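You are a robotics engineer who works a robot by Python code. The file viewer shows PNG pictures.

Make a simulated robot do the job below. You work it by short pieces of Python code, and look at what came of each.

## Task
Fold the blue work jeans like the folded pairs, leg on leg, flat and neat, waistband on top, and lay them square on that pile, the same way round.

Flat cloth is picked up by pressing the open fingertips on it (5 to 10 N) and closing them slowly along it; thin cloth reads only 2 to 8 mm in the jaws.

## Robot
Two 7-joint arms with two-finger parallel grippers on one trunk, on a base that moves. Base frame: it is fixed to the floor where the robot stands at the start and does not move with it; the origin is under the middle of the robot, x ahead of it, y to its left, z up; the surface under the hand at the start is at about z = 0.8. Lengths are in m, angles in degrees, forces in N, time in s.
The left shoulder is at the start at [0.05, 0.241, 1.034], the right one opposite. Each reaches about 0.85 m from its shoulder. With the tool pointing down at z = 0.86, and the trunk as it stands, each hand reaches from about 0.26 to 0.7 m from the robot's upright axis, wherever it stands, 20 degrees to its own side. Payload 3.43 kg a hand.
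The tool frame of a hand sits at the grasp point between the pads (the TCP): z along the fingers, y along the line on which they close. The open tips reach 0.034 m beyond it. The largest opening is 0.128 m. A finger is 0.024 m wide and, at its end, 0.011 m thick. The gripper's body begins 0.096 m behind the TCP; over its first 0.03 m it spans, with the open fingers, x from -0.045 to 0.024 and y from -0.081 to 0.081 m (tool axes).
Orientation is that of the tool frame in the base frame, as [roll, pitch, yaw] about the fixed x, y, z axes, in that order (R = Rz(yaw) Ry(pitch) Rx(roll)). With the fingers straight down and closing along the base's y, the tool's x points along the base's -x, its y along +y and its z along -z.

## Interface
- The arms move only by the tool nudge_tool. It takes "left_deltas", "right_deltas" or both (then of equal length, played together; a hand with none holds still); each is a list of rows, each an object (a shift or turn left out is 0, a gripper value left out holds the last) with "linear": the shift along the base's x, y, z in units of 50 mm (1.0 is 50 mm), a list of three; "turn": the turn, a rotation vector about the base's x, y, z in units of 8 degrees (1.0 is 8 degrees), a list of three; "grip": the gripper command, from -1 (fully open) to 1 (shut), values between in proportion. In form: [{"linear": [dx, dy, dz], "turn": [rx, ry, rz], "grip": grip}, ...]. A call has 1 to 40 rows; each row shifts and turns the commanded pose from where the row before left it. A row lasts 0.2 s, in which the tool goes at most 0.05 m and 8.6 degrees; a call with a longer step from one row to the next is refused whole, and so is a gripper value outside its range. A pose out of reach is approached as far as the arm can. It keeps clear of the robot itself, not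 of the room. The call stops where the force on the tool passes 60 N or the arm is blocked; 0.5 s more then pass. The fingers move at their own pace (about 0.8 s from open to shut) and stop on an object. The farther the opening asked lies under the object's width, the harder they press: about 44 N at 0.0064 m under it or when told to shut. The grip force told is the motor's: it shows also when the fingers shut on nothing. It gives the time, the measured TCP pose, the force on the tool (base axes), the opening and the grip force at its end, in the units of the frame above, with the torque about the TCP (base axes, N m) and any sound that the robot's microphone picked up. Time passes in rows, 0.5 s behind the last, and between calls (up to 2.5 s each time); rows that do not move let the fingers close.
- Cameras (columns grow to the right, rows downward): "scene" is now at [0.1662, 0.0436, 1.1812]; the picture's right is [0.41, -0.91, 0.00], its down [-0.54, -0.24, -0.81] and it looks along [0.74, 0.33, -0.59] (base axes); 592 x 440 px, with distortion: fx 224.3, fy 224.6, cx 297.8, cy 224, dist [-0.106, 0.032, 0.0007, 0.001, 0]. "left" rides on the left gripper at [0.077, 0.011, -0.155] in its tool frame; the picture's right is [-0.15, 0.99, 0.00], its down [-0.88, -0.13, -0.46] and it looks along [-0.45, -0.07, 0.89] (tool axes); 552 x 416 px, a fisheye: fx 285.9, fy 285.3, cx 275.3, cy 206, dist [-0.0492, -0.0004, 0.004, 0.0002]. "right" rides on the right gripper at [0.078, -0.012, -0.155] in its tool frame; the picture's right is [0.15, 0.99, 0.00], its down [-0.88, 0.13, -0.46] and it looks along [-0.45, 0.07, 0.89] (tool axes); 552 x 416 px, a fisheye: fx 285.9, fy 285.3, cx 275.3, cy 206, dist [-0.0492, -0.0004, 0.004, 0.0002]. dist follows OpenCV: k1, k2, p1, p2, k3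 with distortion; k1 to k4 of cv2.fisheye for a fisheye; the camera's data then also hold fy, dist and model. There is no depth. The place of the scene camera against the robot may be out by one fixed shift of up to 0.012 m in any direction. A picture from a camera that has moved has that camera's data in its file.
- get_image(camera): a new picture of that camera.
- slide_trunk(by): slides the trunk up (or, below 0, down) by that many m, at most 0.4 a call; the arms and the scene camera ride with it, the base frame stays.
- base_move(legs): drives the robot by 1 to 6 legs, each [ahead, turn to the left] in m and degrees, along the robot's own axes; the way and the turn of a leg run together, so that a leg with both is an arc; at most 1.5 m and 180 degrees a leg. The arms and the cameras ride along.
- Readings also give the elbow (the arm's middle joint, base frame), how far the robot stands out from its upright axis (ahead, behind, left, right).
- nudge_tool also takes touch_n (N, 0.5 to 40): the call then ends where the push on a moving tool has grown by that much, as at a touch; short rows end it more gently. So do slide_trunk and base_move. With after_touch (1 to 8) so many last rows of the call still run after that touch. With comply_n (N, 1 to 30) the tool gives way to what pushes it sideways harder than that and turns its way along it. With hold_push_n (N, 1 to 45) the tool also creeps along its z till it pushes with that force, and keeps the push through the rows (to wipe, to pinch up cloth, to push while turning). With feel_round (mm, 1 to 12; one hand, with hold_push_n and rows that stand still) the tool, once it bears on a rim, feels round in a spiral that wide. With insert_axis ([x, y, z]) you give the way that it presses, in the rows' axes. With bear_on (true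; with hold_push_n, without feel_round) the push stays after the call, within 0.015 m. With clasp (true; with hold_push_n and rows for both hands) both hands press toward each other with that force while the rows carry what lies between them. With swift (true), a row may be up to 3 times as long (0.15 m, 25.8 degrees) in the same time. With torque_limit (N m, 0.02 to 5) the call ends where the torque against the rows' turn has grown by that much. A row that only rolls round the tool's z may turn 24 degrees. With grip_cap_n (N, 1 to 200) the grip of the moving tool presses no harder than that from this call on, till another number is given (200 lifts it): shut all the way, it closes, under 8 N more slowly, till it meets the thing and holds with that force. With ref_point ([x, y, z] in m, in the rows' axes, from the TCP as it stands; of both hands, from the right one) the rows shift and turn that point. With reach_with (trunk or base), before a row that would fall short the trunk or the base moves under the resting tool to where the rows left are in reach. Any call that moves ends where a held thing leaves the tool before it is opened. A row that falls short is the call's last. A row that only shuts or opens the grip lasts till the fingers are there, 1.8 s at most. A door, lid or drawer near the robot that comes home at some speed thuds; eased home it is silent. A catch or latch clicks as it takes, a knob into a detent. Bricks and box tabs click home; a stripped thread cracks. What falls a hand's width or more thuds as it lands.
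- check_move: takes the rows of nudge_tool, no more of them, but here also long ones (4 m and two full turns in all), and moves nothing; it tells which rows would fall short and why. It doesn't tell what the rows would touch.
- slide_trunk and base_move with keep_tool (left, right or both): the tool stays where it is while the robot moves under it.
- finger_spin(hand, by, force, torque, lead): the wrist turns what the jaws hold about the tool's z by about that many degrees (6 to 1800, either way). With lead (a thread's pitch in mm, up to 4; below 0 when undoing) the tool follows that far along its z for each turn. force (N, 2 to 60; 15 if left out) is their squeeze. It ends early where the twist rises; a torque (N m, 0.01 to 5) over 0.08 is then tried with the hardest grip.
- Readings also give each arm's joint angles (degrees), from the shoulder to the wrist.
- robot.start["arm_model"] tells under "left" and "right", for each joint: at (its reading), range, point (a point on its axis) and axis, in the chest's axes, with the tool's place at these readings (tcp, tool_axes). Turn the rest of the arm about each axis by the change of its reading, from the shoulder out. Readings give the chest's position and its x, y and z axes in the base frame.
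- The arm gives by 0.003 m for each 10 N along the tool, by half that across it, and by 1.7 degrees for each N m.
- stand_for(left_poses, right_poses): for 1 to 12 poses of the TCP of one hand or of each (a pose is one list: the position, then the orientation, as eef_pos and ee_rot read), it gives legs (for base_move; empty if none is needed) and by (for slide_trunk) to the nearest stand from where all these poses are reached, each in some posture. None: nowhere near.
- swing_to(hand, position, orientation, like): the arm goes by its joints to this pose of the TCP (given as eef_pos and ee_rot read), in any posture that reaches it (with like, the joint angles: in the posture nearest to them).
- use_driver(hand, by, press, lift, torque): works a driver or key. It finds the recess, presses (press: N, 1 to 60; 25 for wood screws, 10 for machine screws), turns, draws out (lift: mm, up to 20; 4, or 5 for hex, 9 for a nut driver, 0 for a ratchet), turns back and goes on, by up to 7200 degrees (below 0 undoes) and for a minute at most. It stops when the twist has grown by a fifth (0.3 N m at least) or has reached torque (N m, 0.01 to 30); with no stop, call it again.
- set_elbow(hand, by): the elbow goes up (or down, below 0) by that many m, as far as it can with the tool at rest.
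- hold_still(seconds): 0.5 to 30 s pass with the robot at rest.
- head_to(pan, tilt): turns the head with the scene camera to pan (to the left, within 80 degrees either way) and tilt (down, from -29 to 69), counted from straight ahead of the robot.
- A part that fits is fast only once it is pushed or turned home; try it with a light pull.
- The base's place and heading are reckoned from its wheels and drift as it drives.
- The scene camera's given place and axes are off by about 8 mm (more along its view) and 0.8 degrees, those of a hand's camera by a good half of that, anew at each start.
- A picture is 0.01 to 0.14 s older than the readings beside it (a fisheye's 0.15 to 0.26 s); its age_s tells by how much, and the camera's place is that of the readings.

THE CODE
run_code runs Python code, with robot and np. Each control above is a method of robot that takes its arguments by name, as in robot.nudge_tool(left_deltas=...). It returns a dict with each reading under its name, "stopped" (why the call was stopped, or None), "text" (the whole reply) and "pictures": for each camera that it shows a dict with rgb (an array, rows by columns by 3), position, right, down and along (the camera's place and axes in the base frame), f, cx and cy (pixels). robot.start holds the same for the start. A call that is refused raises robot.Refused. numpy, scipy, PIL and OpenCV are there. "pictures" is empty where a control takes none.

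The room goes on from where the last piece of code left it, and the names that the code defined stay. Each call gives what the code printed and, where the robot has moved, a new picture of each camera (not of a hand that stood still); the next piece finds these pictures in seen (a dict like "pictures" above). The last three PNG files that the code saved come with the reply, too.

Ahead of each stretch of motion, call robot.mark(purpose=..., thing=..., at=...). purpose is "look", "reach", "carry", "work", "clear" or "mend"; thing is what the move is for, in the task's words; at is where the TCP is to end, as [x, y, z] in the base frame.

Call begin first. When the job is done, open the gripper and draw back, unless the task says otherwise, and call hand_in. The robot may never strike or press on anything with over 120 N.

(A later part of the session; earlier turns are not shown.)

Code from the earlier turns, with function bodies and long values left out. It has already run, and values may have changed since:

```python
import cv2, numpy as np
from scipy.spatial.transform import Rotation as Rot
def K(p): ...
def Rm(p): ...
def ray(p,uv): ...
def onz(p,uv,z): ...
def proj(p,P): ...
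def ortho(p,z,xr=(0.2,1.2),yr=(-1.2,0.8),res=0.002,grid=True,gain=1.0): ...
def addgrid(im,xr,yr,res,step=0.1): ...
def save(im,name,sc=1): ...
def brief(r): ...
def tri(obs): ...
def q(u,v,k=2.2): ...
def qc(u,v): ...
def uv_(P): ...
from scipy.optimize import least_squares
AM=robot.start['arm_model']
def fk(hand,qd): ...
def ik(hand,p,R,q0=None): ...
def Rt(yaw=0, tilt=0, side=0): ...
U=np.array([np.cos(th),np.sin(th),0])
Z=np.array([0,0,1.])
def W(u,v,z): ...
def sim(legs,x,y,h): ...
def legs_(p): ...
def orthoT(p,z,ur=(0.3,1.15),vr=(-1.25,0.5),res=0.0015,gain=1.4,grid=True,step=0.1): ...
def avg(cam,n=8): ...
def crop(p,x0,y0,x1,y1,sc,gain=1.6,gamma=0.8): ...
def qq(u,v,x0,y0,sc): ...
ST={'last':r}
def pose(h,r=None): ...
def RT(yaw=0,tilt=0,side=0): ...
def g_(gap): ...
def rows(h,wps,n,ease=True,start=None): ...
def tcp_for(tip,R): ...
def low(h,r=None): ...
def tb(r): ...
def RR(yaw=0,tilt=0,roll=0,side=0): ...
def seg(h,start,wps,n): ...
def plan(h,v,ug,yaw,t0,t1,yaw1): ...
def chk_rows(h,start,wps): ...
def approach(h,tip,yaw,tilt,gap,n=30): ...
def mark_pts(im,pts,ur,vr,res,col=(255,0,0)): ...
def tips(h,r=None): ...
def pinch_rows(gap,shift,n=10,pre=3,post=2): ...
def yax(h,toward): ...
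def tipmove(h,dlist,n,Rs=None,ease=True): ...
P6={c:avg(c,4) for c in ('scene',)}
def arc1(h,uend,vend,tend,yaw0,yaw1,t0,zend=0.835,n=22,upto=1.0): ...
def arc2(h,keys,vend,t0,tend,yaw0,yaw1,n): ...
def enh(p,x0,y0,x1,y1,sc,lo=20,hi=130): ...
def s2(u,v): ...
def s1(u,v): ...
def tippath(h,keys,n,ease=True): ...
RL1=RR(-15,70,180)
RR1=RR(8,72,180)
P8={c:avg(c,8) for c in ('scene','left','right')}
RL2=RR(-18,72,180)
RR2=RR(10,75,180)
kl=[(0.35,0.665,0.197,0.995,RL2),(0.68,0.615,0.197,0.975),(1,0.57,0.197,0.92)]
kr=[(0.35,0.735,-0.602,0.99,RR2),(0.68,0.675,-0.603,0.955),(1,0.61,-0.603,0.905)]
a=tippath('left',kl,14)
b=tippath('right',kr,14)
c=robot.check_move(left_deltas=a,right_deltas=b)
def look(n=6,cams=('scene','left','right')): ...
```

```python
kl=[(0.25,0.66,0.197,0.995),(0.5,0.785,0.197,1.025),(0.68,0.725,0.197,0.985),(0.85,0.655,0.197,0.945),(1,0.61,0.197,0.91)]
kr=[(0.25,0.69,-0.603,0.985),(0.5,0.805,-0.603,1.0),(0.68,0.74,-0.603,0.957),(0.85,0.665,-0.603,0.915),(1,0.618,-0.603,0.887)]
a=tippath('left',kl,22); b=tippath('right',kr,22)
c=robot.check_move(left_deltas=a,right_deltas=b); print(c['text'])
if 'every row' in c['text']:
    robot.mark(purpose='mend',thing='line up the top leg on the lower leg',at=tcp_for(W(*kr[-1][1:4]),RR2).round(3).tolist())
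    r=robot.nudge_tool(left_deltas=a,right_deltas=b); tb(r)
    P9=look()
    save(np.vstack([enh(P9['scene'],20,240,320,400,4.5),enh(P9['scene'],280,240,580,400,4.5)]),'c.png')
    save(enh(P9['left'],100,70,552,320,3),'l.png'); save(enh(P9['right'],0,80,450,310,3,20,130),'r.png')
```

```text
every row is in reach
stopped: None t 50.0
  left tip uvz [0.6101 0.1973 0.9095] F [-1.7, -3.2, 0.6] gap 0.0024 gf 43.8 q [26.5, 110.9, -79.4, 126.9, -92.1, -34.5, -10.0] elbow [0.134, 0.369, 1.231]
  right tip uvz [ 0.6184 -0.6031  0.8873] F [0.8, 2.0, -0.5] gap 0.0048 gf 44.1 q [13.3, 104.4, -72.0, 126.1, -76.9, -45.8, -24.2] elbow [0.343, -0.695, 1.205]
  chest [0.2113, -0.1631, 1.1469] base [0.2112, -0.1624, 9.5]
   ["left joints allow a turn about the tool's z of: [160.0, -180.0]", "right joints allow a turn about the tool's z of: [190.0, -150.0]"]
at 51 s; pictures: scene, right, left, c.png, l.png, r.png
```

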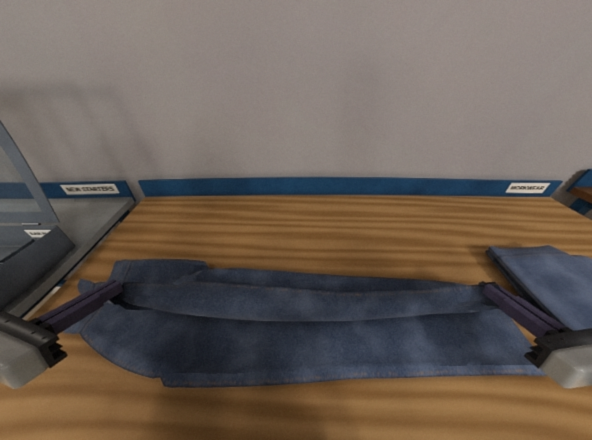

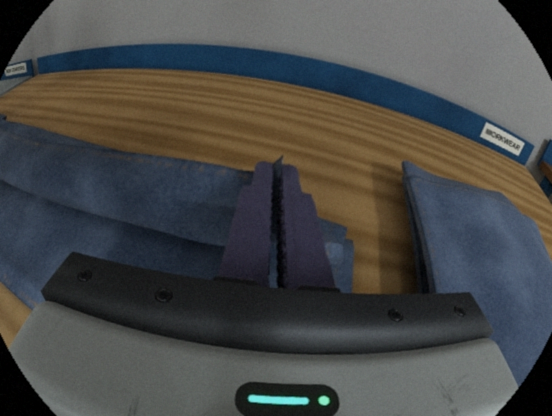

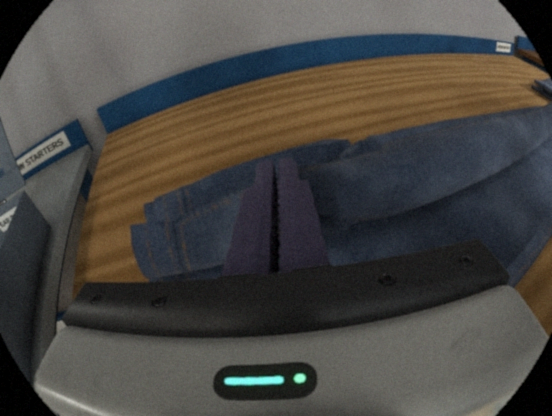

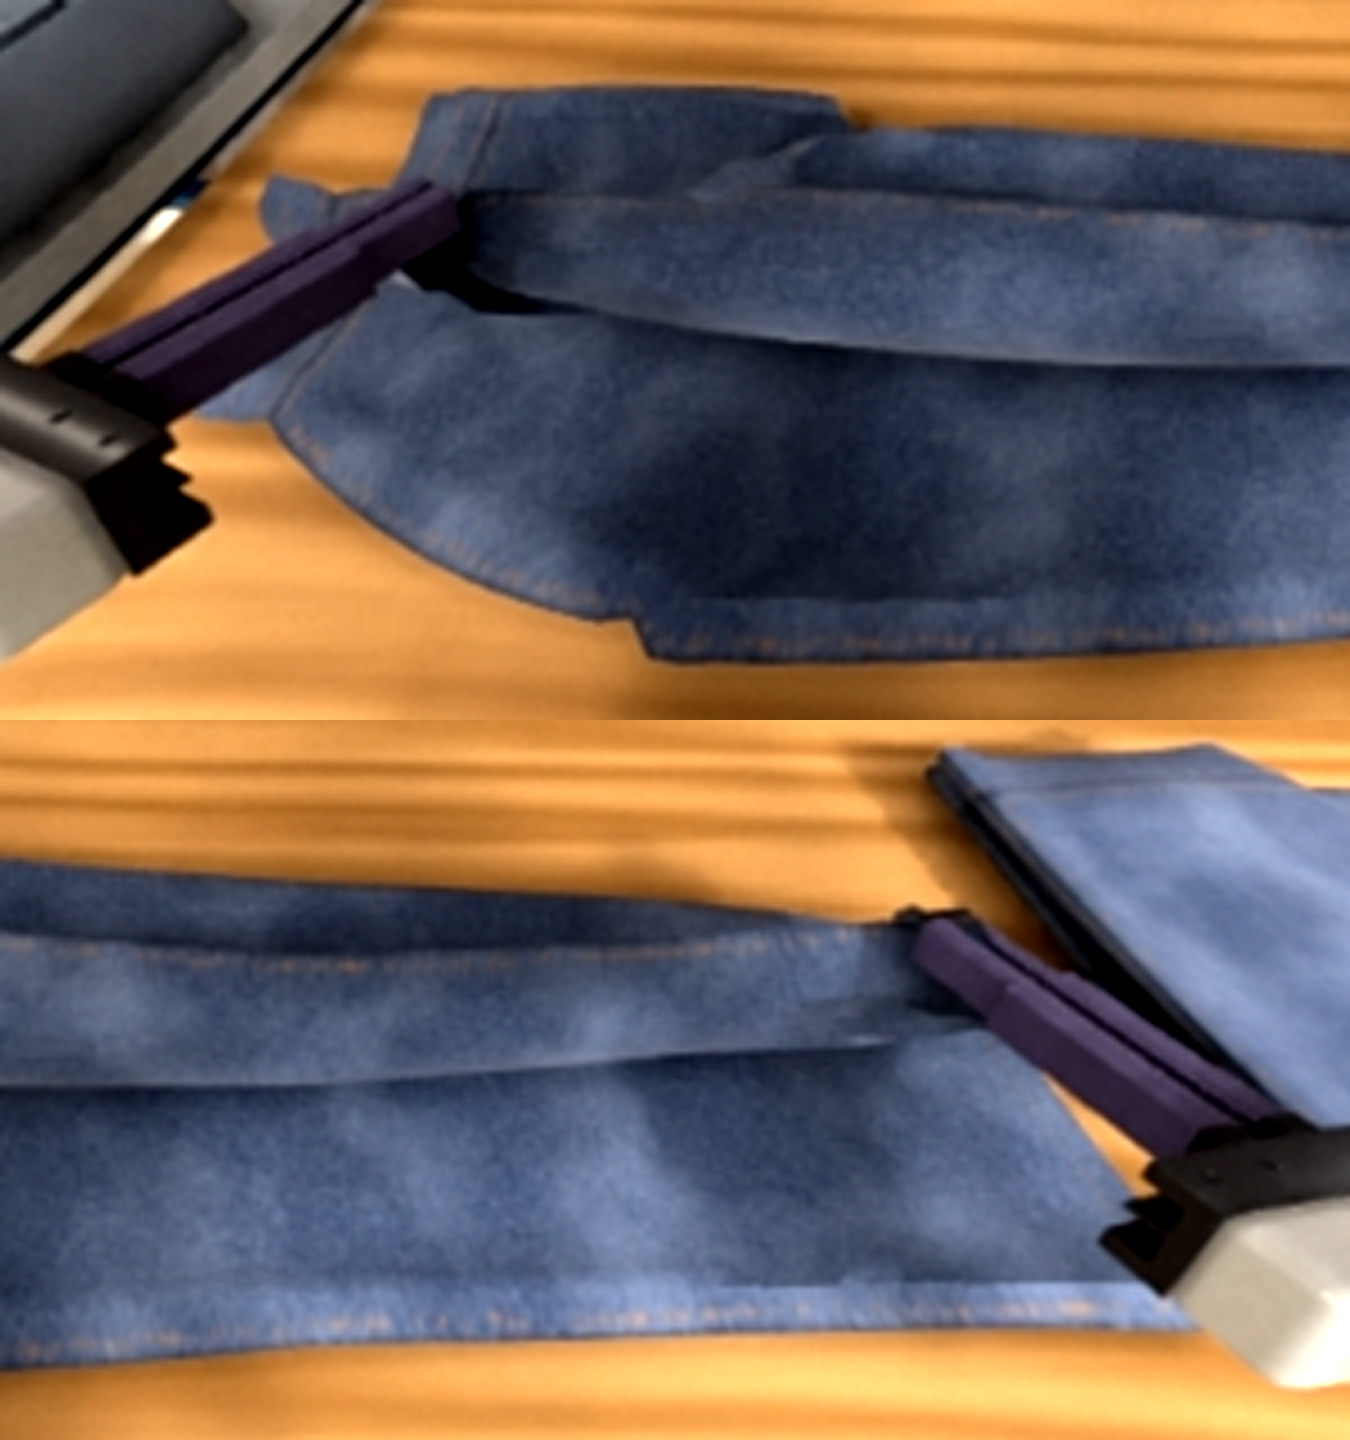

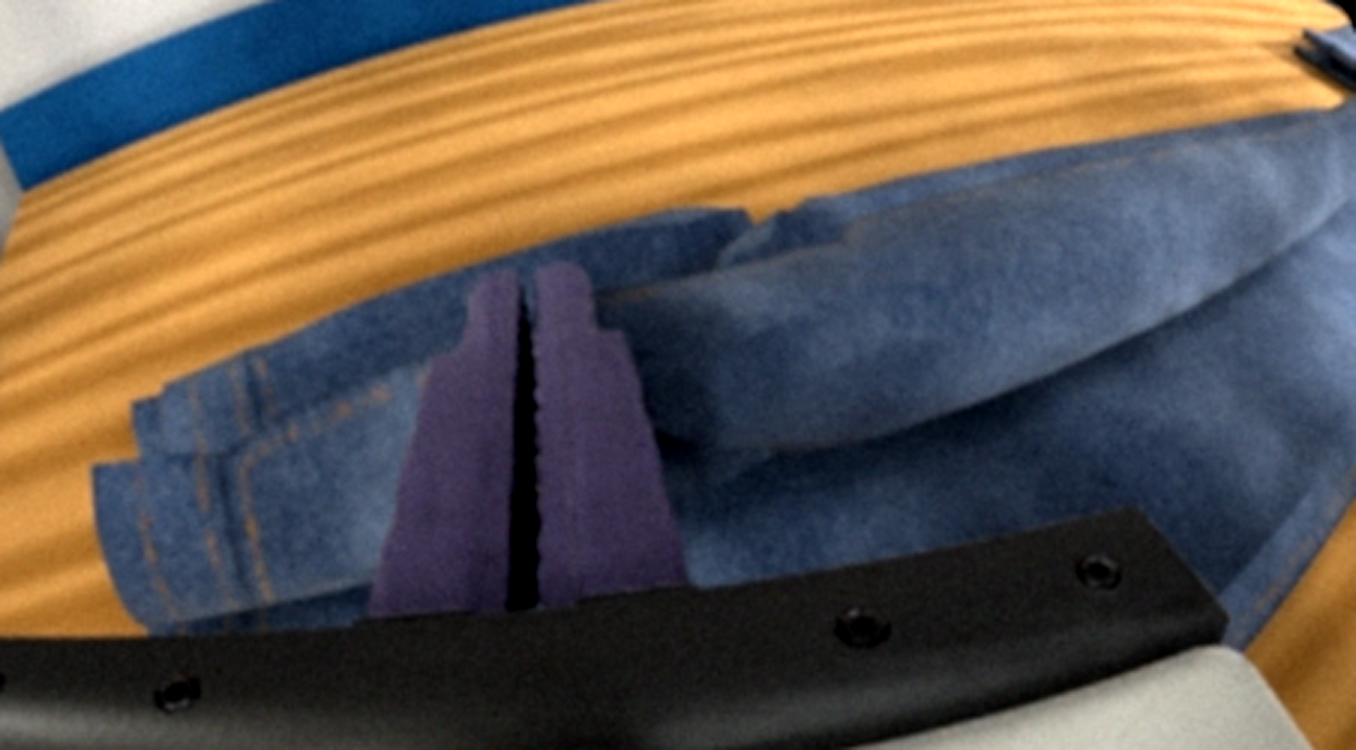

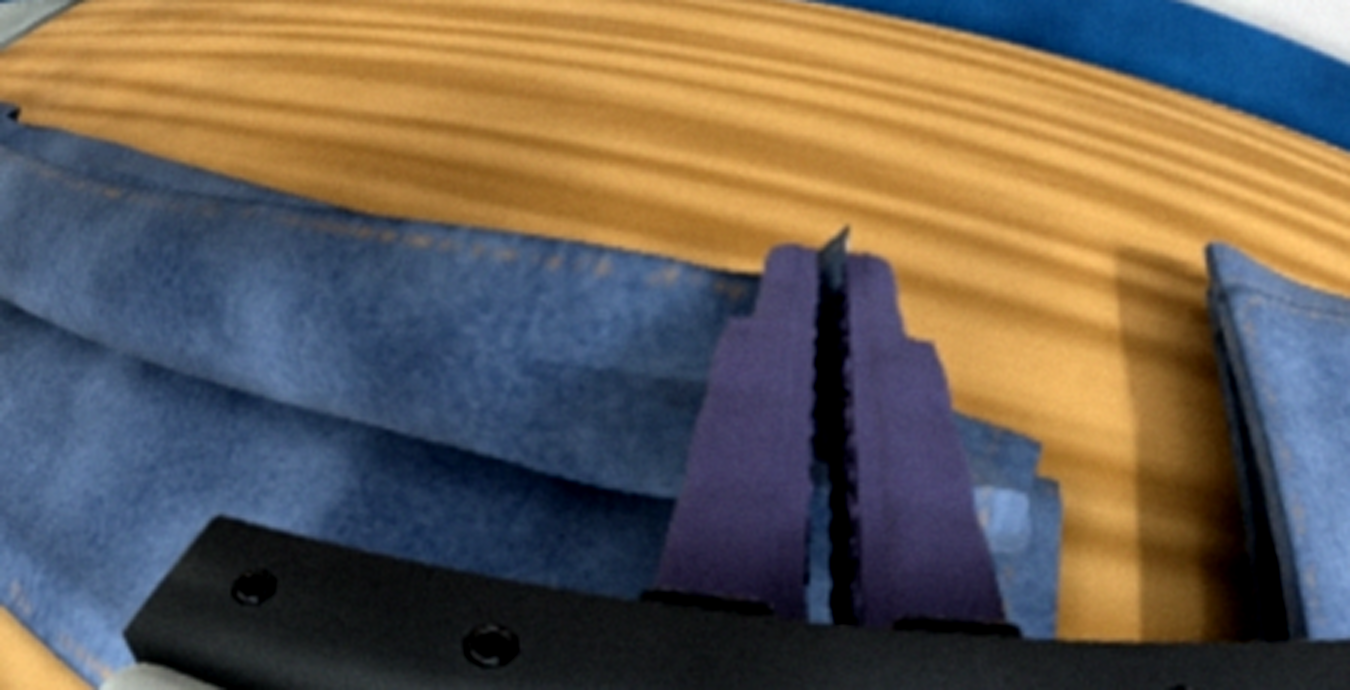

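```python
a=tippath('left',[(1,0.572,0.197,0.902)],5); b=tippath('right',[(1,0.59,-0.603,0.885)],5)
robot.mark(purpose='work',thing='lay the top leg on the lower leg',at=tcp_for(W(0.59,-0.603,0.885),RR2).round(3).tolist())
r=robot.nudge_tool(left_deltas=a,right_deltas=b); tb(r)
P9=look()
save(np.vstack([enh(P9['scene'],20,240,320,400,4.5),enh(P9['scene'],280,240,580,400,4.5)]),'c.png')
save(np.vstack([orthoT(P6['scene'],0.806,vr=(-0.8,0.45),ur=(0.42,0.85),res=0.001,gain=1.7,step=0.05),orthoT(P9['scene'],0.808,vr=(-0.8,0.45),ur=(0.42,0.85),res=0.001,gain=1.7,step=0.05)]),'o1.png')
save(enh(P9['right'],0,80,450,310,3,20,130),'r.png')
```

```text
stopped: None t 52.5
  left tip uvz [0.5718 0.1972 0.9021] F [0.3, -5.2, 1.1] gap 0.0024 gf 44.3 q [24.0, 113.9, -85.5, 129.2, -96.3, -42.0, -9.9] elbow [0.131, 0.363, 1.246]
  right tip uvz [ 0.5898 -0.6034  0.8844] F [0.3, 2.3, -0.3] gap 0.0048 gf 44.6 q [11.3, 106.6, -76.3, 128.0, -80.8, -51.3, -22.6] elbow [0.341, -0.693, 1.217]
  chest [0.2113, -0.1632, 1.1469] base [0.2112, -0.1624, 9.5]
   ["left joints allow a turn about the tool's z of: [160.0, -180.0]", "right joints allow a turn about the tool's z of: [190.0, -150.0]"]
at 53 s; pictures: scene, right, left, c.png, o1.png, r.png
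```

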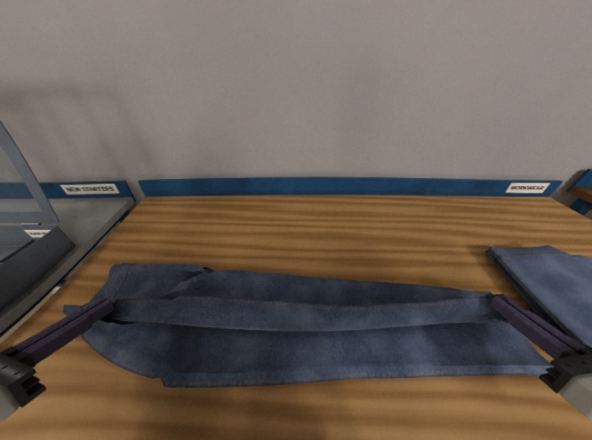

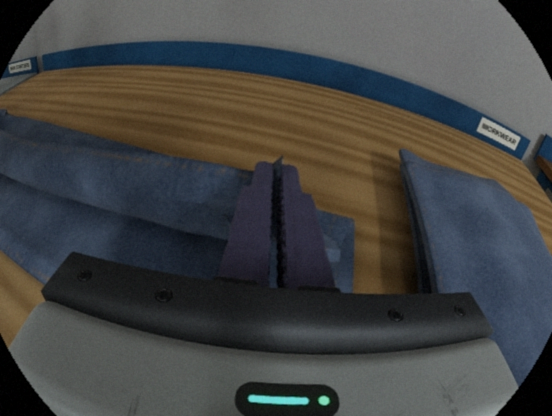

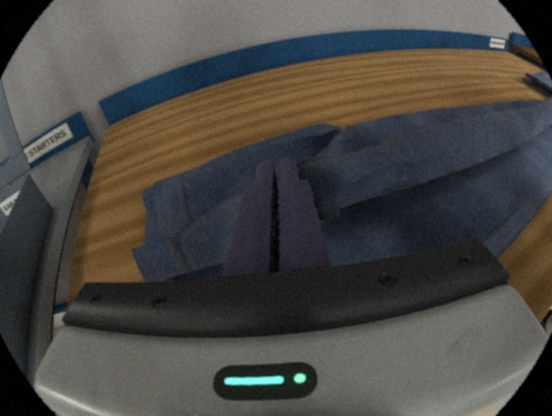

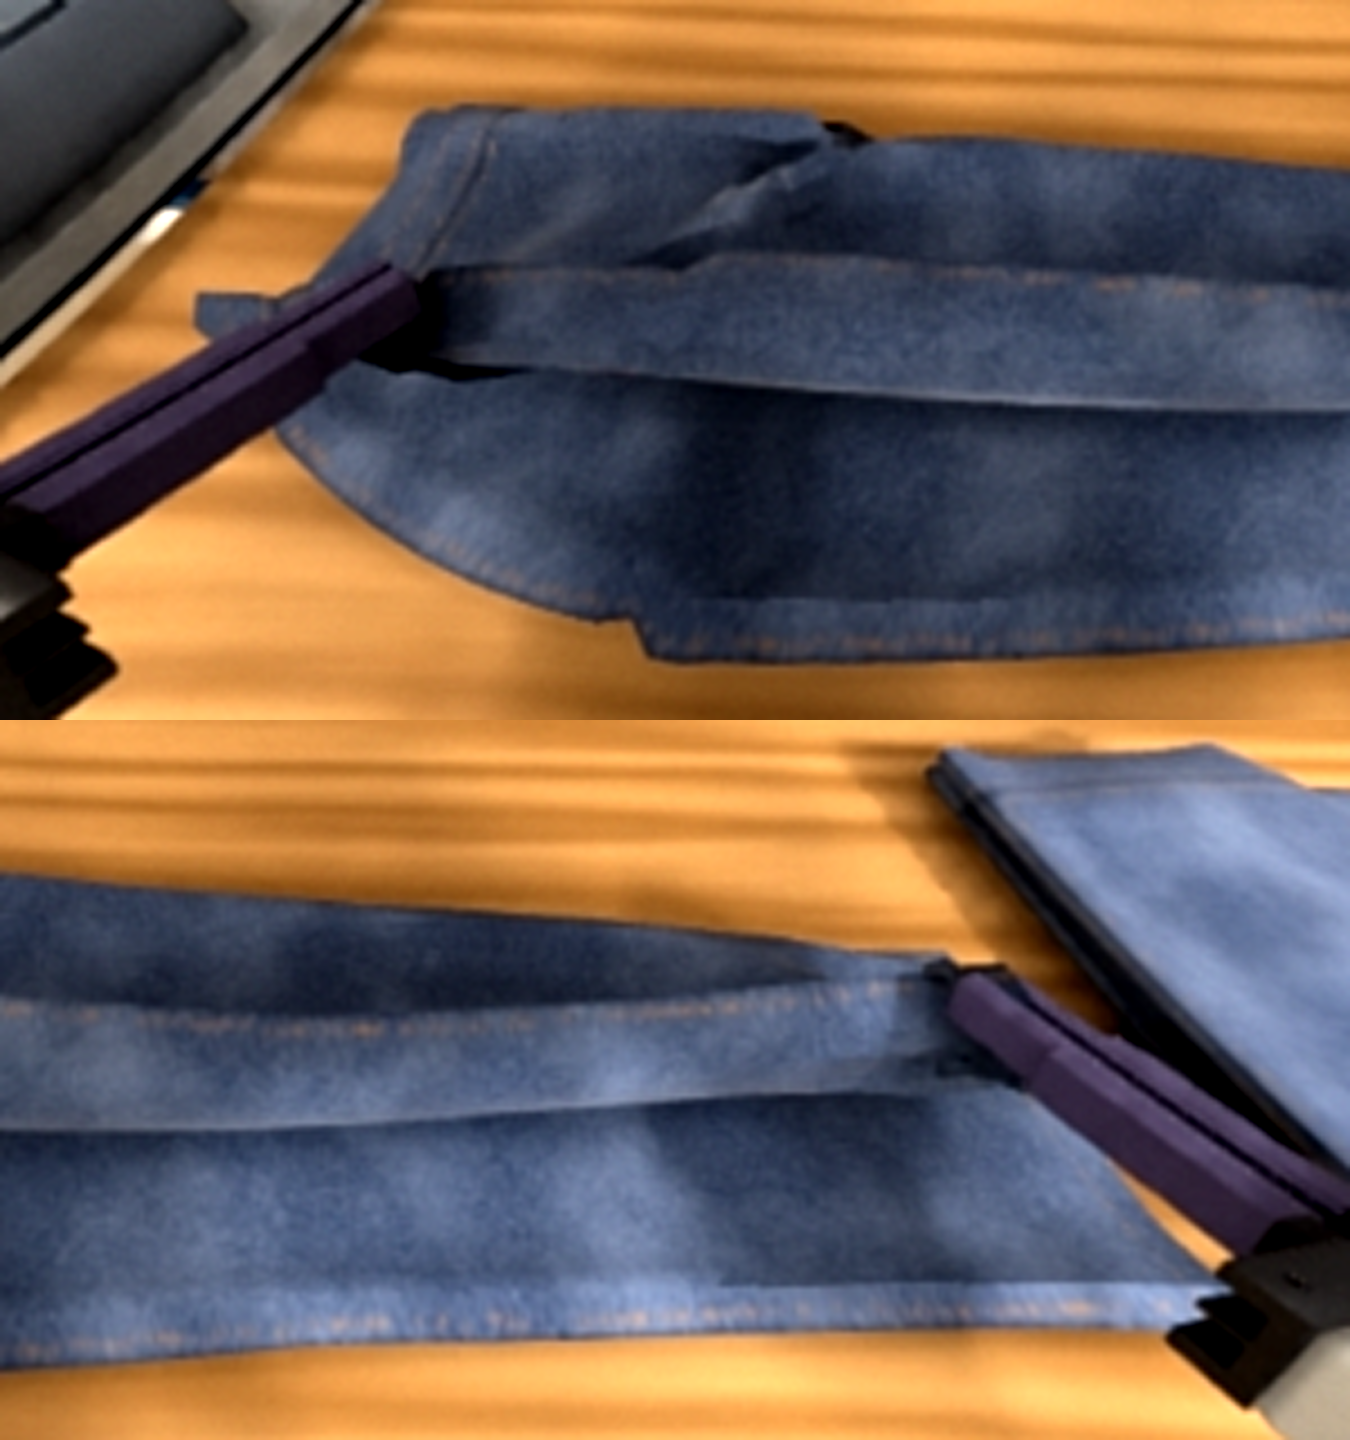

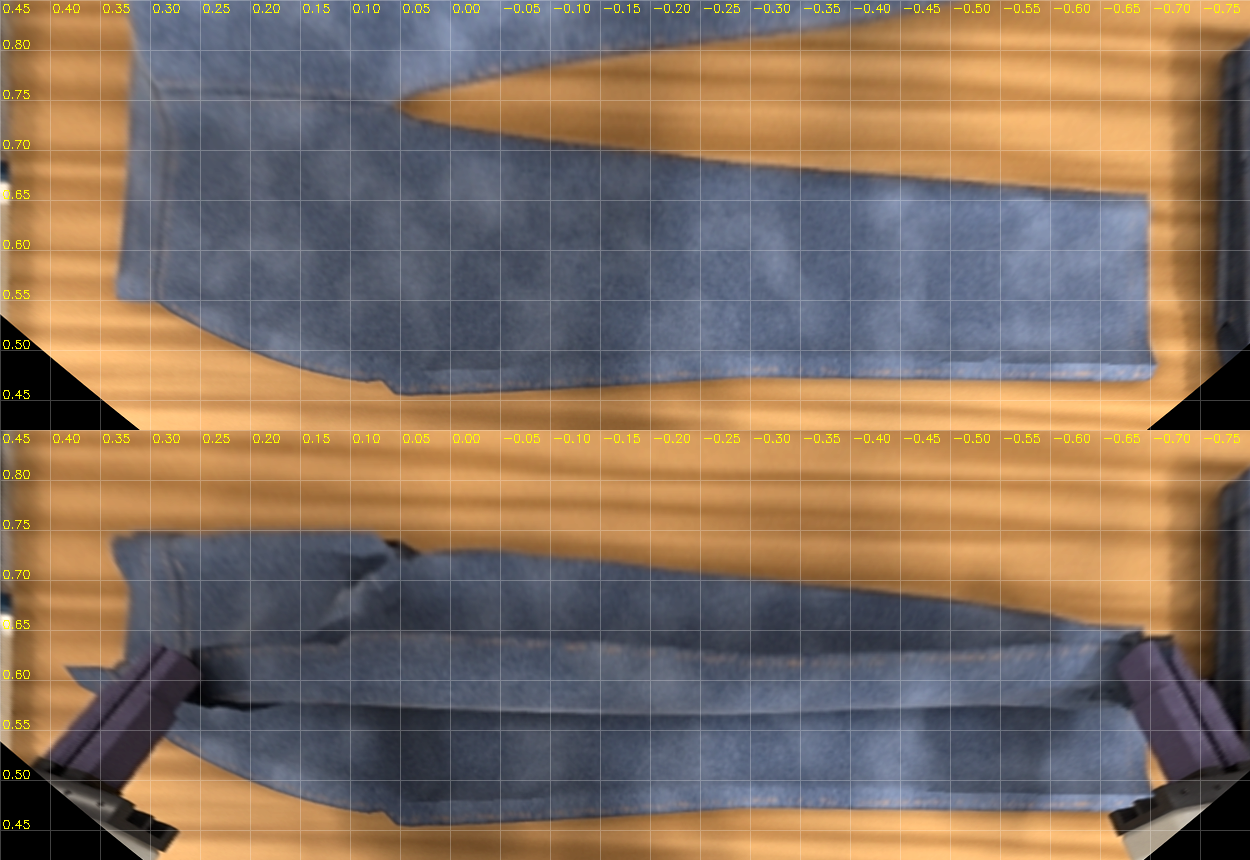

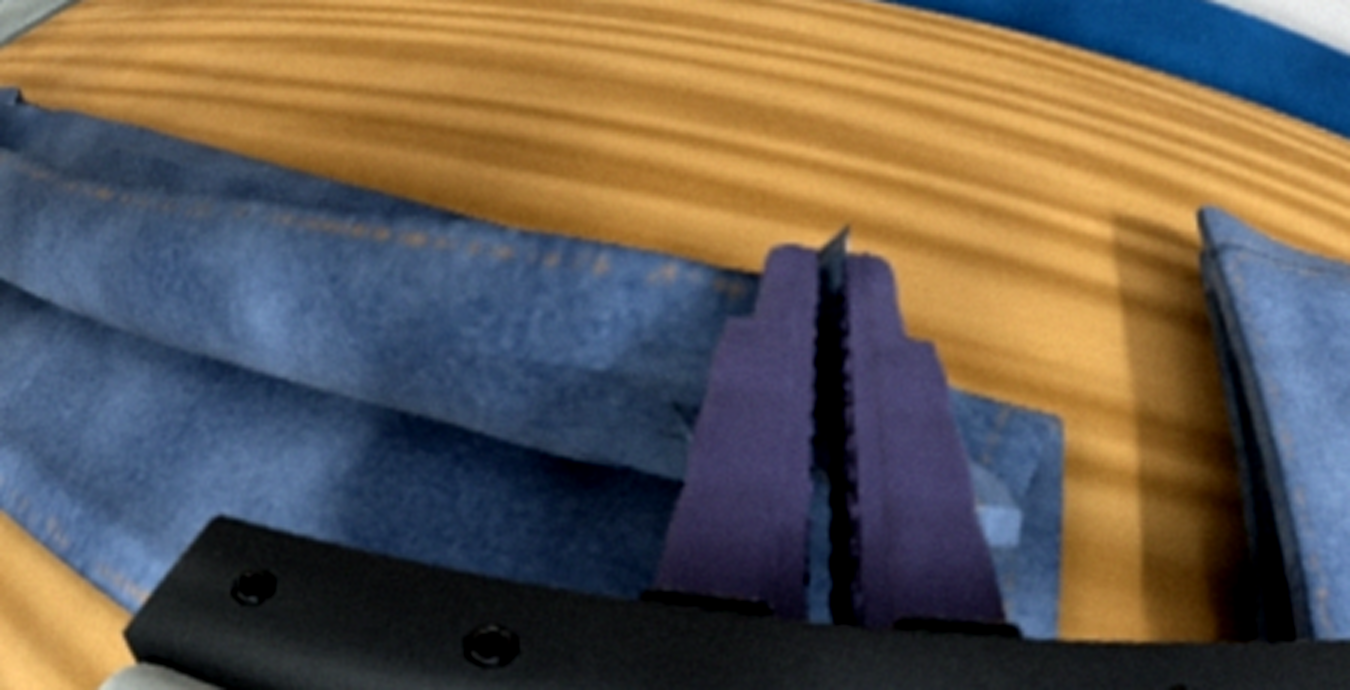

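```python
RL3=RR(-28,58,180); RR3=RR(24,60,180)
kl=[(0.3,0.562,0.197,0.902,None,0.022),(0.7,0.49,0.21,0.91,RR(-22,66,180),0.05),(1,0.46,0.25,0.95,RL3,0.06)]
kr=[(0.3,0.582,-0.603,0.885,None,0.022),(0.7,0.50,-0.615,0.90,RR(17,68,180),0.05),(1,0.46,-0.65,0.945,RR3,0.06)]
a=tippath('left',kl,10,ease=False); b=tippath('right',kr,10,ease=False)
a[0]['grip']=b[0]['grip']=g_(0.014); a[1]['grip']=b[1]['grip']=g_(0.018)
c=robot.check_move(left_deltas=a,right_deltas=b); print(c['text'])
if 'every row' in c['text']:
    robot.mark(purpose='clear',thing='top leg of the blue work jeans',at=tcp_for(W(*kr[-1][1:4]),RR3).round(3).tolist())
    r=robot.nudge_tool(left_deltas=a,right_deltas=b); tb(r)
    P10=look()
    save(np.vstack([enh(P10['scene'],20,240,320,400,4.5),enh(P10['scene'],280,240,580,400,4.5)]),'c.png')
    save(orthoT(P10['scene'],0.808,vr=(-0.8,0.45),ur=(0.40,0.85),res=0.001,gain=1.9,step=0.05),'o1.png')
```

```text
every row is in reach
stopped: None t 55.8
  left tip uvz [0.4597 0.2498 0.9509] F [-2.5, 0.0, 2.9] gap 0.06 gf 0.1 q [6.3, 140.8, -85.9, 124.7, -127.8, -58.8, 22.2] elbow [0.162, 0.288, 1.373]
  right tip uvz [ 0.4594 -0.651   0.9449] F [-0.4, 0.9, -1.1] gap 0.06 gf 0.0 q [-1.8, 139.1, -86.0, 125.5, -117.8, -64.6, 14.0] elbow [0.345, -0.606, 1.368]
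  chest [0.2112, -0.1633, 1.1469] base [0.2112, -0.1624, 9.5]
   ["left joints allow a turn about the tool's z of: [220.0, -160.0]", "right joints allow a turn about the tool's z of: [170.0, -220.0]"]
at 56 s; pictures: scene, right, left, c.png, o1.png
```

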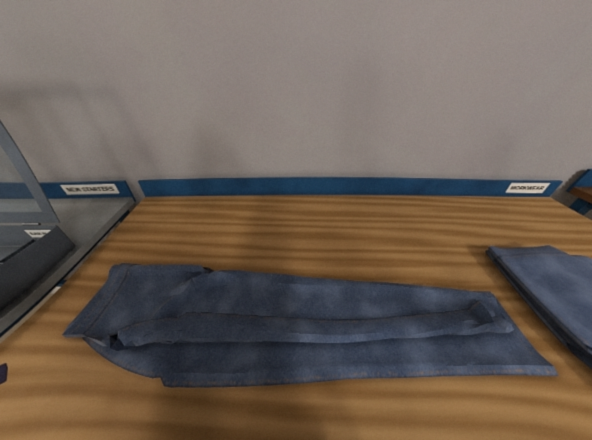

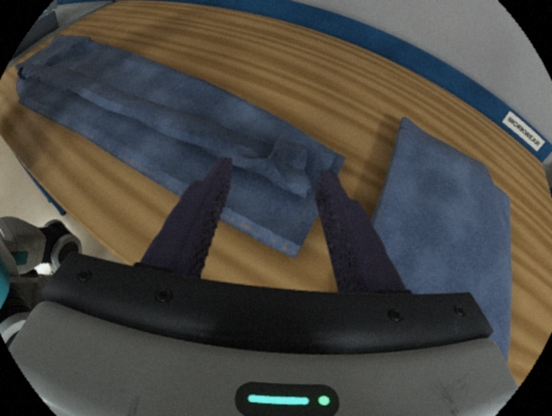

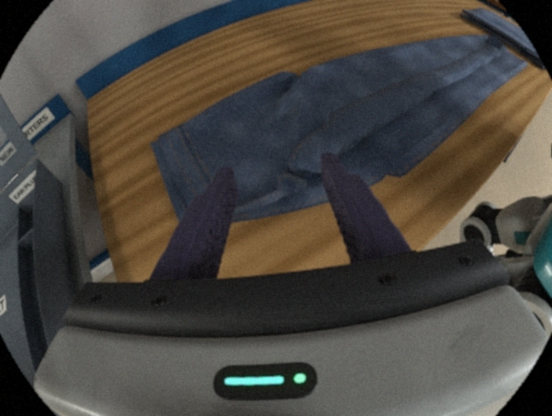

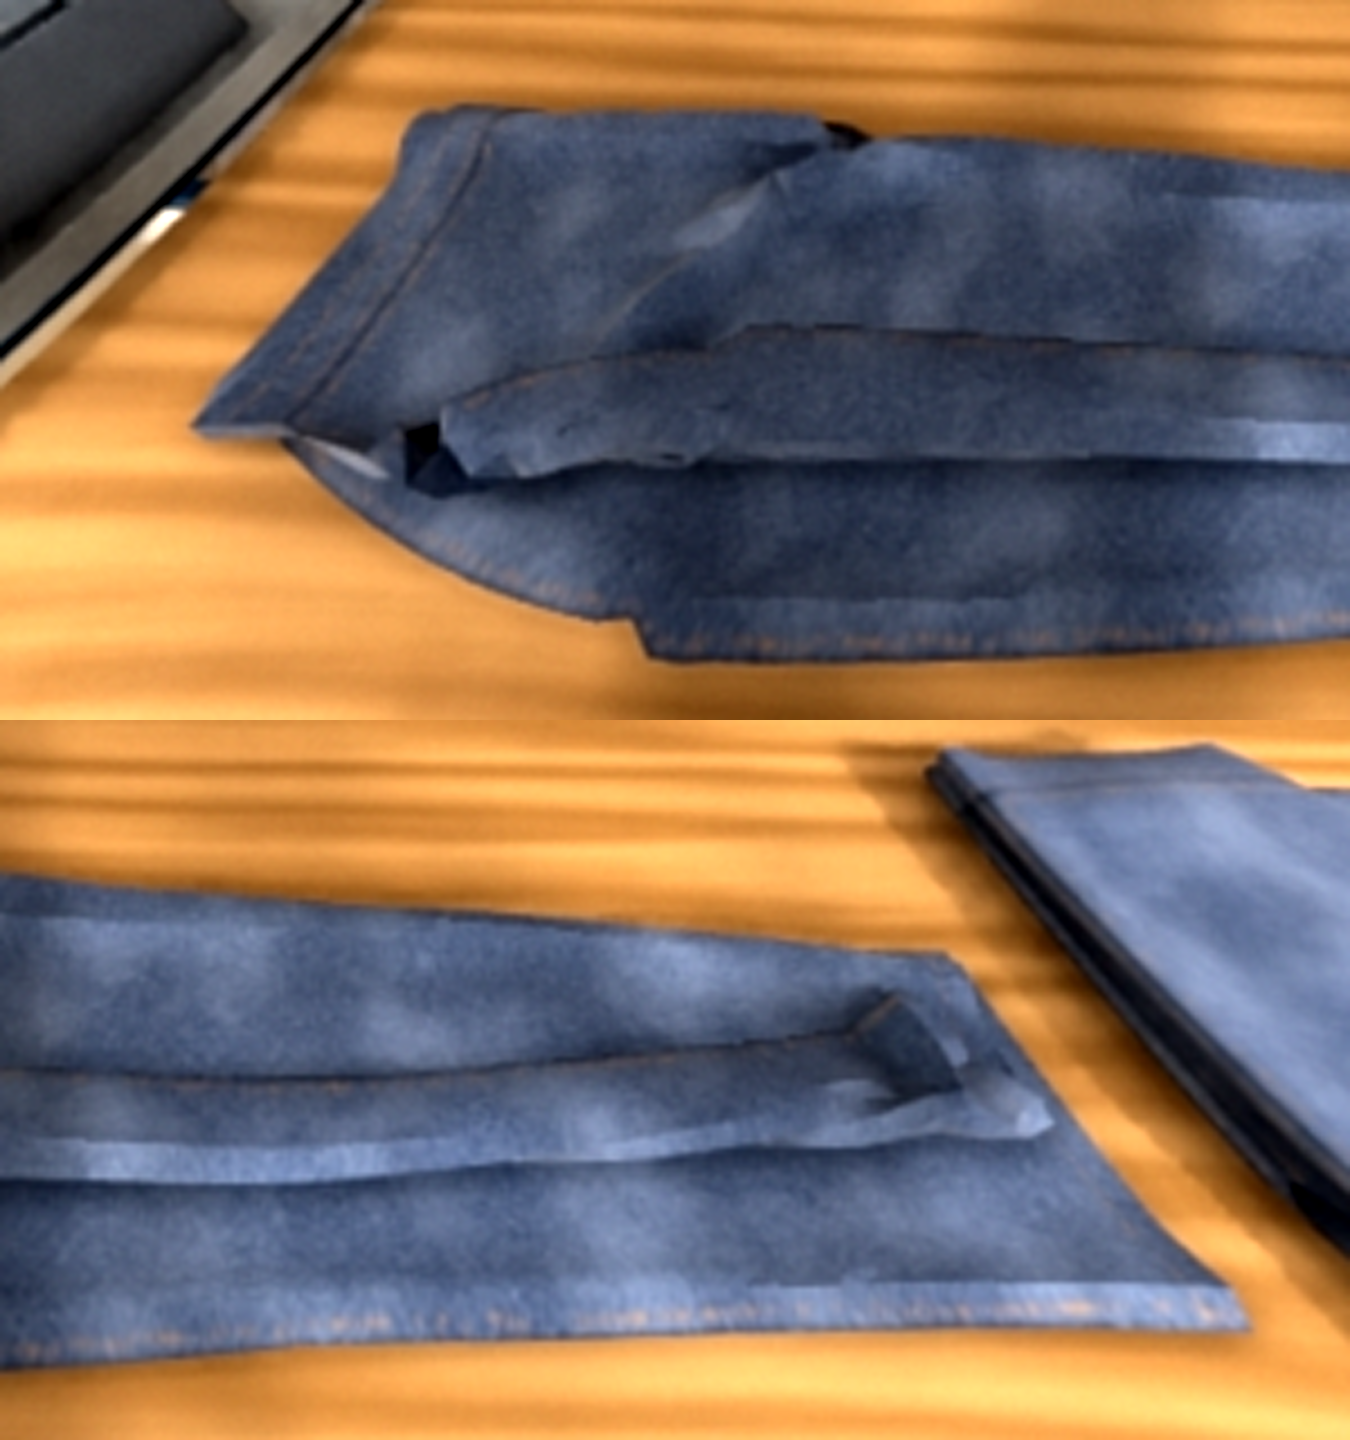

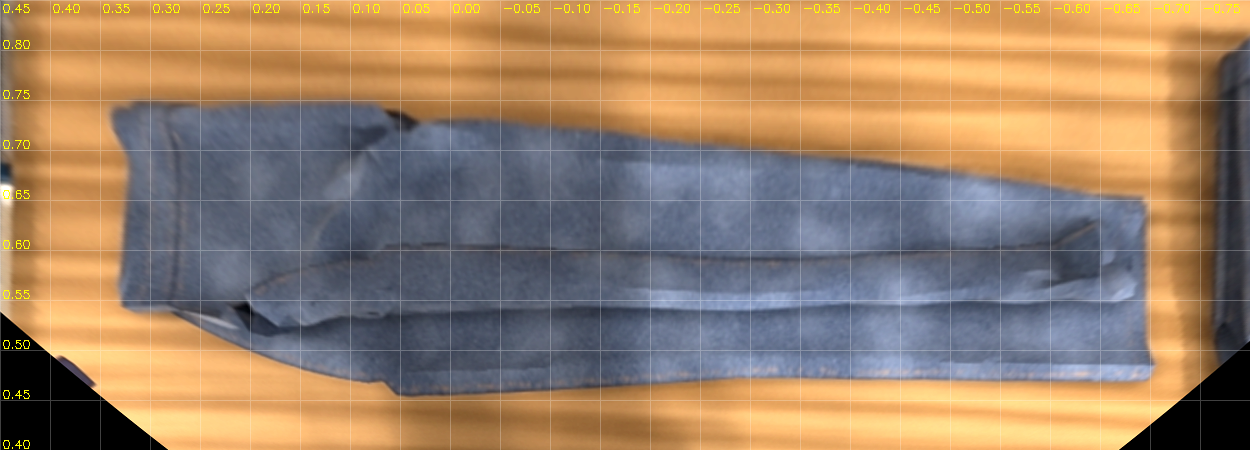

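```python
Rv=RR(0,0,180)
kl=[(0.6,0.58,0.06,0.91,RR(-8,20,180),0.10),(1,0.635,-0.04,0.83,Rv,0.128)]
kr=[(0.6,0.58,-0.55,0.91,RR(8,20,180),0.10),(1,0.63,-0.50,0.83,Rv,0.128)]
a=tippath('left',kl,15); b=tippath('right',kr,15)
def line(d,n): return [{'linear':(np.array(d)/n/0.05).tolist()} for i in range(n)]
ex=line(-0.02*Z,1)+line(-0.19*U,6)
c=robot.check_move(left_deltas=a+ex,right_deltas=b+ex); print(c['text'])
if 'every row' in c['text']:
    robot.mark(purpose='mend',thing='turned-back edge of the top leg',at=tcp_for(W(0.63,-0.5,0.81),Rv).round(3).tolist())
    r=robot.nudge_tool(left_deltas=a,right_deltas=b); tb(r)
    r=robot.nudge_tool(left_deltas=line(-0.03*Z,10),right_deltas=line(-0.03*Z,10),touch_n=5); tb(r)
```

```text
left hand would fall short: row 5, 6, 7, 8, 9, 10, 17, 18, 19, 20, 21, 22 (row 5: joint 2, 4 at its end (1 is at the shoulder); short by 0.012 m and 2.0 degrees; another posture of the arm reaches the last pose; with reach_with the robot looks for a place from which the rows are in reach)
right hand would fall short: row 7, 8, 9, 10, 11, 12, 19, 20, 21, 22 (row 7: joint 2 at its end (1 is at the shoulder); short by 0.007 m and 2.0 degrees; another posture of the arm reaches the last pose; with reach_with the robot looks for a place from which the rows are in reach)
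at 56 s; pictures: scene
```

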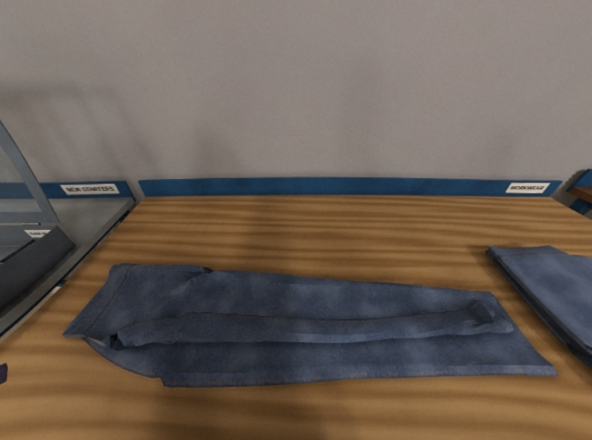

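```python
def chest(r=None):
    r=r or ST['last']; return np.array(r['chest position']),np.array(r['chest axes']).T
def ikw(h,p,R,q0,ch=None,wmid=0.02):
    c,A=ch or chest(); m=AM[h]; lo,hi=np.array(m['range']).T; pc=A.T@(p-c); Rc=A.T@R; q0=np.array(q0,float); mid=(lo+hi)/2; half=(hi-lo)/2
    def f(q):
        pp,RR_,_=fk(h,q); return np.r_[(pp-pc)*1000,Rot.from_matrix(RR_@Rc.T).as_rotvec()*200,(q-q0)*0.004,wmid*10*((q-mid)/half)**3]
    s=least_squares(f,np.clip(q0,lo+2.1,hi-2.1),bounds=(lo+2,hi-2),max_nfev=60)
    return s.x,np.linalg.norm(s.fun[:3]),np.degrees(np.linalg.norm(s.fun[3:6])/200)
def track(h,poses,q0,ch=None,show=True):
    q=q0;out=[]
    for p,R in poses:
        q,e,er=ikw(h,p,R,q,ch); out.append((q,e,er))
        if show:
            c,A=ch or chest(); el=c+A@fk(h,q)[2][3]; print('   ',np.round(q).astype(int).tolist(),'err %.1f %.1f'%(e,er),'elbow',uv_(el)[0].tolist())
    return out
def TP(u,v,z,R): return (tcp_for(W(u,v,z),R),R)
for h,v in (('left',-0.04),('right',-0.5)):
    for name,q0 in (('now',ST['last'][h+'_joint angles']),('up',[145,40,-110,110,-45,95,70 if h=='left' else 55])):
        for tilt in (0,25):
            print(h,name,tilt); track(h,[TP(u,v,0.81,RR(0,tilt,180)) for u in (0.63,0.54,0.45)],q0)
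```

```text
left now 0
    [-64, 145, 46, 109, -78, 52, 63] err 20.4 5.5 elbow [0.474, 0.21, 1.249]
    [-64, 145, 47, 124, -86, 55, 80] err 4.2 1.2 elbow [0.474, 0.21, 1.25]
    [-64, 145, 46, 141, -98, 56, 100] err 1.0 0.3 elbow [0.474, 0.21, 1.249]
left now 25
    [59, 45, -76, 126, -137, 90, 77] err 0.0 0.0 elbow [0.435, 0.249, 1.031]
    [62, 47, -86, 142, -140, 96, 91] err 3.2 0.8 elbow [0.431, 0.257, 1.041]
    [79, 27, -109, 142, -127, 101, 120] err 38.7 11.3 elbow [0.509, 0.169, 1.086]
left up 0
    [104, 33, -121, 103, -82, 65, 65] err 0.0 0.0 elbow [0.495, 0.198, 1.204]
    [103, 40, -118, 123, -93, 68, 81] err 0.0 0.0 elbow [0.475, 0.231, 1.192]
    [98, 44, -116, 141, -102, 73, 97] err 0.0 0.0 elbow [0.467, 0.246, 1.173]
left up 25
    [100, 40, -121, 126, -126, 67, 97] err 0.0 0.0 elbow [0.478, 0.23, 1.181]
    [87, 44, -112, 142, -134, 83, 105] err 3.2 0.8 elbow [0.466, 0.247, 1.127]
    [83, 26, -112, 142, -125, 98, 122] err 38.7 11.3 elbow [0.516, 0.162, 1.104]
right now 0
    [-52, 145, 20, 103, -60, 44, 36] err 0.0 0.0 elbow [0.445, -0.611, 1.29]
    [-44, 133, 17, 124, -80, 45, 53] err 0.0 0.0 elbow [0.394, -0.66, 1.289]
    [-34, 122, 6, 142, -98, 51, 66] err 0.0 0.0 elbow [0.337, -0.701, 1.273]
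right now 25
    [-46, 136, 11, 127, -130, 32, 96] err 0.0 0.0 elbow [0.406, -0.649, 1.291]
    [-40, 113, 9, 142, -136, 49, 85] err 6.7 1.6 elbow [0.325, -0.722, 1.229]
    [-22, 124, -25, 142, -138, 21, 84] err 44.6 12.9 elbow [0.309, -0.699, 1.296]
right up 0
    [106, 55, -124, 103, -85, 68, 45] err 0.0 0.0 elbow [0.417, -0.682, 1.191]
    [103, 69, -118, 124, -96, 74, 54] err 0.0 0.0 elbow [0.355, -0.721, 1.166]
    [96, 83, -113, 142, -104, 78, 60] err 0.0 0.0 elbow [0.286, -0.743, 1.144]
right up 25
    [101, 71, -123, 127, -125, 59, 68] err 0.0 0.0 elbow [0.347, -0.725, 1.159]
    [18, 82, -40, 142, -132, 70, 62] err 6.8 1.6 elbow [0.26, -0.743, 1.099]
    [-28, 133, -24, 142, -162, 16, 112] err 44.8 12.9 elbow [0.343, -0.67, 1.319]
at 56 s; pictures: none, as the robot has not moved
```

```python
Rb=RR(0,-12,180); SW={}
for h,v,q0 in (('left',-0.04,[104,33,-121,103,-82,65,65]),('right',-0.5,[106,55,-124,103,-85,68,45])):
    p,R=TP(0.635,v,0.90,Rb); q1,e,er=ikw(h,p,R,q0); SW[h]=(p,R,q1); qa=np.array(ST['last'][h+'_joint angles']); print(h,q1.round(),e,er)
    c,A=chest()
    for s in np.linspace(0,1,9):
        pp,RR_,pts=fk(h,qa+(q1-qa)*s); print('   tip',uv_(c+A@(pp+0.034*RR_[:,2]))[0],'wrist',uv_(c+A@pts[5])[0],'elbow',uv_(c+A@pts[3])[0])
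    track(h,[TP(u,v,0.81,Rb) for u in (0.63,0.54,0.44)],q1)
```

```text
left [ 107.   30. -111.   88.  -65.   86.   52.] 0.00016304927580383275 9.118442718149906e-05
   tip [0.459 0.25  0.951] wrist [0.258 0.358 1.095] elbow [0.209 0.256 1.373]
   tip [0.492 0.295 0.88 ] wrist [0.277 0.36  1.03 ] elbow [0.177 0.304 1.308]
   tip [0.531 0.297 0.805] wrist [0.325 0.345 0.973] elbow [0.178 0.337 1.235]
   tip [0.577 0.254 0.744] wrist [0.396 0.313 0.936] elbow [0.209 0.354 1.168]
   tip [0.622 0.18  0.713] wrist [0.48  0.265 0.927] elbow [0.267 0.352 1.12 ]
   tip [0.653 0.095 0.719] wrist [0.563 0.202 0.951] elbow [0.339 0.332 1.102]
   tip [0.664 0.024 0.757] wrist [0.633 0.128 1.004] elbow [0.41  0.297 1.115]
   tip [ 0.656 -0.022  0.819] wrist [0.678 0.046 1.079] elbow [0.467 0.246 1.158]
   tip [ 0.635 -0.04   0.9  ] wrist [ 0.691 -0.04   1.164] elbow [0.499 0.185 1.219]
    [96, 30, -112, 88, -74, 78, 53] err 0.0 0.0 elbow [0.508, 0.183, 1.169]
    [96, 39, -111, 110, -80, 76, 68] err 0.0 0.0 elbow [0.485, 0.223, 1.167]
    [94, 45, -111, 131, -87, 75, 85] err 0.0 0.0 elbow [0.466, 0.248, 1.156]
right [ 109.   48. -115.   88.  -70.   90.   35.] 0.00015568920198950556 8.76224511000569e-05
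   tip [ 0.459 -0.652  0.945] wrist [ 0.246 -0.746  1.081] elbow [ 0.238 -0.656  1.368]
   tip [ 0.472 -0.703  0.874] wrist [ 0.256 -0.751  1.028] elbow [ 0.193 -0.695  1.317]
   tip [ 0.493 -0.718  0.799] wrist [ 0.292 -0.746  0.978] elbow [ 0.176 -0.724  1.254]
   tip [ 0.525 -0.694  0.736] wrist [ 0.353 -0.728  0.941] elbow [ 0.188 -0.742  1.192]
   tip [ 0.564 -0.643  0.701] wrist [ 0.43  -0.7    0.928] elbow [ 0.226 -0.748  1.144]
   tip [ 0.6   -0.584  0.701] wrist [ 0.514 -0.661  0.945] elbow [ 0.283 -0.743  1.119]
   tip [ 0.626 -0.535  0.737] wrist [ 0.593 -0.614  0.993] elbow [ 0.346 -0.725  1.123]
   tip [ 0.637 -0.507  0.805] wrist [ 0.655 -0.56   1.069] elbow [ 0.402 -0.697  1.155]
   tip [ 0.635 -0.5    0.9  ] wrist [ 0.691 -0.5    1.164] elbow [ 0.44  -0.658  1.211]
    [97, 48, -114, 88, -77, 81, 36] err 0.0 0.0 elbow [0.448, -0.658, 1.166]
    [96, 62, -112, 111, -84, 82, 47] err 0.0 0.0 elbow [0.391, -0.703, 1.157]
    [92, 76, -109, 132, -91, 84, 56] err 0.0 0.0 elbow [0.322, -0.735, 1.144]
at 56 s; pictures: none, as the robot has not moved
```

```python
ex=line(-0.02*Z,1)+line(-0.19*U,6)
cands=[]
for um,zm,tm,vm in ((0.68,0.93,25,0.22),(0.72,0.93,15,0.22),(0.66,0.90,10,0.25),(0.75,0.95,30,0.2),(0.62,0.88,0,0.25)):
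    kl=[(0.55,um,vm,zm,RR(-8,tm,180),0.10),(1,0.635,-0.04,0.83,Rb,0.128)]
    kr=[(0.55,um,-0.39-vm,zm,RR(8,tm,180),0.10),(1,0.63,-0.50,0.83,Rb,0.128)]
    a=tippath('left',kl,22); b=tippath('right',kr,22)
    c=robot.check_move(left_deltas=a+ex,right_deltas=b+ex); print(um,zm,tm,vm,c['text'],'\n'); cands.append((a,b))
```

```text
0.68 0.93 25 0.22 left hand would fall short: row 11, 12, 13, 14, 15, 16, 17, 18, 19, 20, 21, 22, 28, 29 (row 11: joint 2, 5 at its end (1 is at the shoulder); short by 0.013 m and 4.0 degrees; another posture of the arm reaches the last pose; with reach_with the robot looks for a place from which the rows are in reach)
right hand would fall short: row 11, 12, 13, 14, 15, 16, 17, 18, 19, 20, 22 (row 11: joint 2, 5 at its end (1 is at the shoulder); short by 0.012 m and 4.0 degrees; another posture of the arm reaches the last pose; with reach_with the robot looks for a place from which the rows are in reach) 

0.72 0.93 15 0.22 left hand would fall short: row 9, 10, 11, 12, 13, 14, 15, 16, 17, 18, 19, 20, 21, 28, 29 (row 9: joint 2, 5 at its end (1 is at the shoulder); short by 0.005 m and 1.0 degrees; another posture of the arm reaches the last pose; with reach_with the robot looks for a place from which the rows are in reach)
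right hand would fall short: row 10, 11, 12, 13, 14, 15, 16, 17, 18, 20 (row 10: joint 2, 5 at its end (1 is at the shoulder); short by 0.023 m and 6.0 degrees; another posture of the arm reaches the last pose; with reach_with the robot looks for a place from which the rows are in reach) 

0.66 0.9 10 0.25 left hand would fall short: row 10, 11, 12, 13, 14, 15, 16, 17, 18, 19, 20, 21, 22, 28, 29 (row 10: joint 2, 5 at its end (1 is at the shoulder); short by 0.021 m and 6.0 degrees; another posture of the arm reaches the last pose; with reach_with the robot looks for a place from which the rows are in reach)
right hand would fall short: row 10, 11, 12, 13, 14, 15, 16, 17, 18, 19, 21 (row 10: joint 2, 5 at its end (1 is at the shoulder); short by 0.016 m and 5.0 degrees; another posture of the arm reaches the last pose; with reach_with the robot looks for a place from which the rows are in reach) 

0.75 0.95 30 0.2 left hand would fall short: row 11, 12, 13, 14, 15, 16, 17, 18, 19, 20, 21, 22, 29 (row 11: joint 2, 5 at its end (1 is at the shoulder); short by 0.016 m and 5.0 degrees; another posture of the arm reaches the last pose; with reach_with the robot looks for a place from which the rows are in reach)
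right hand would fall short: row 11, 12, 13, 14, 15, 16, 17, 18, 19, 21 (row 11: joint 2, 5 at its end (1 is at the shoulder); short by 0.018 m and 4.0 degrees; another posture of the arm reaches the last pose; with reach_with the robot looks for a place from which the rows are in reach) 

0.62 0.88 0 0.25 left hand would fall short: row 9, 10, 11, 12, 13, 14, 15, 16, 17, 18, 19, 20, 22, 27, 28, 29 (row 9: joint 2, 5 at its end (1 is at the shoulder); short by 0.011 m and 4.0 degrees; another posture of the arm reaches the last pose; with reach_with the robot looks for a place from which the rows are in reach)
right hand would fall short: row 9, 10, 11, 12, 13, 14, 15, 16, 17, 18, 20, 22 (row 9: joint 2, 5 at its end (1 is at the shoulder); short by 0.007 m and 3.0 degrees; another posture of the arm reaches the last pose; with reach_with the robot looks for a place from which the rows are in reach)
at 56 s; pictures: scene
```

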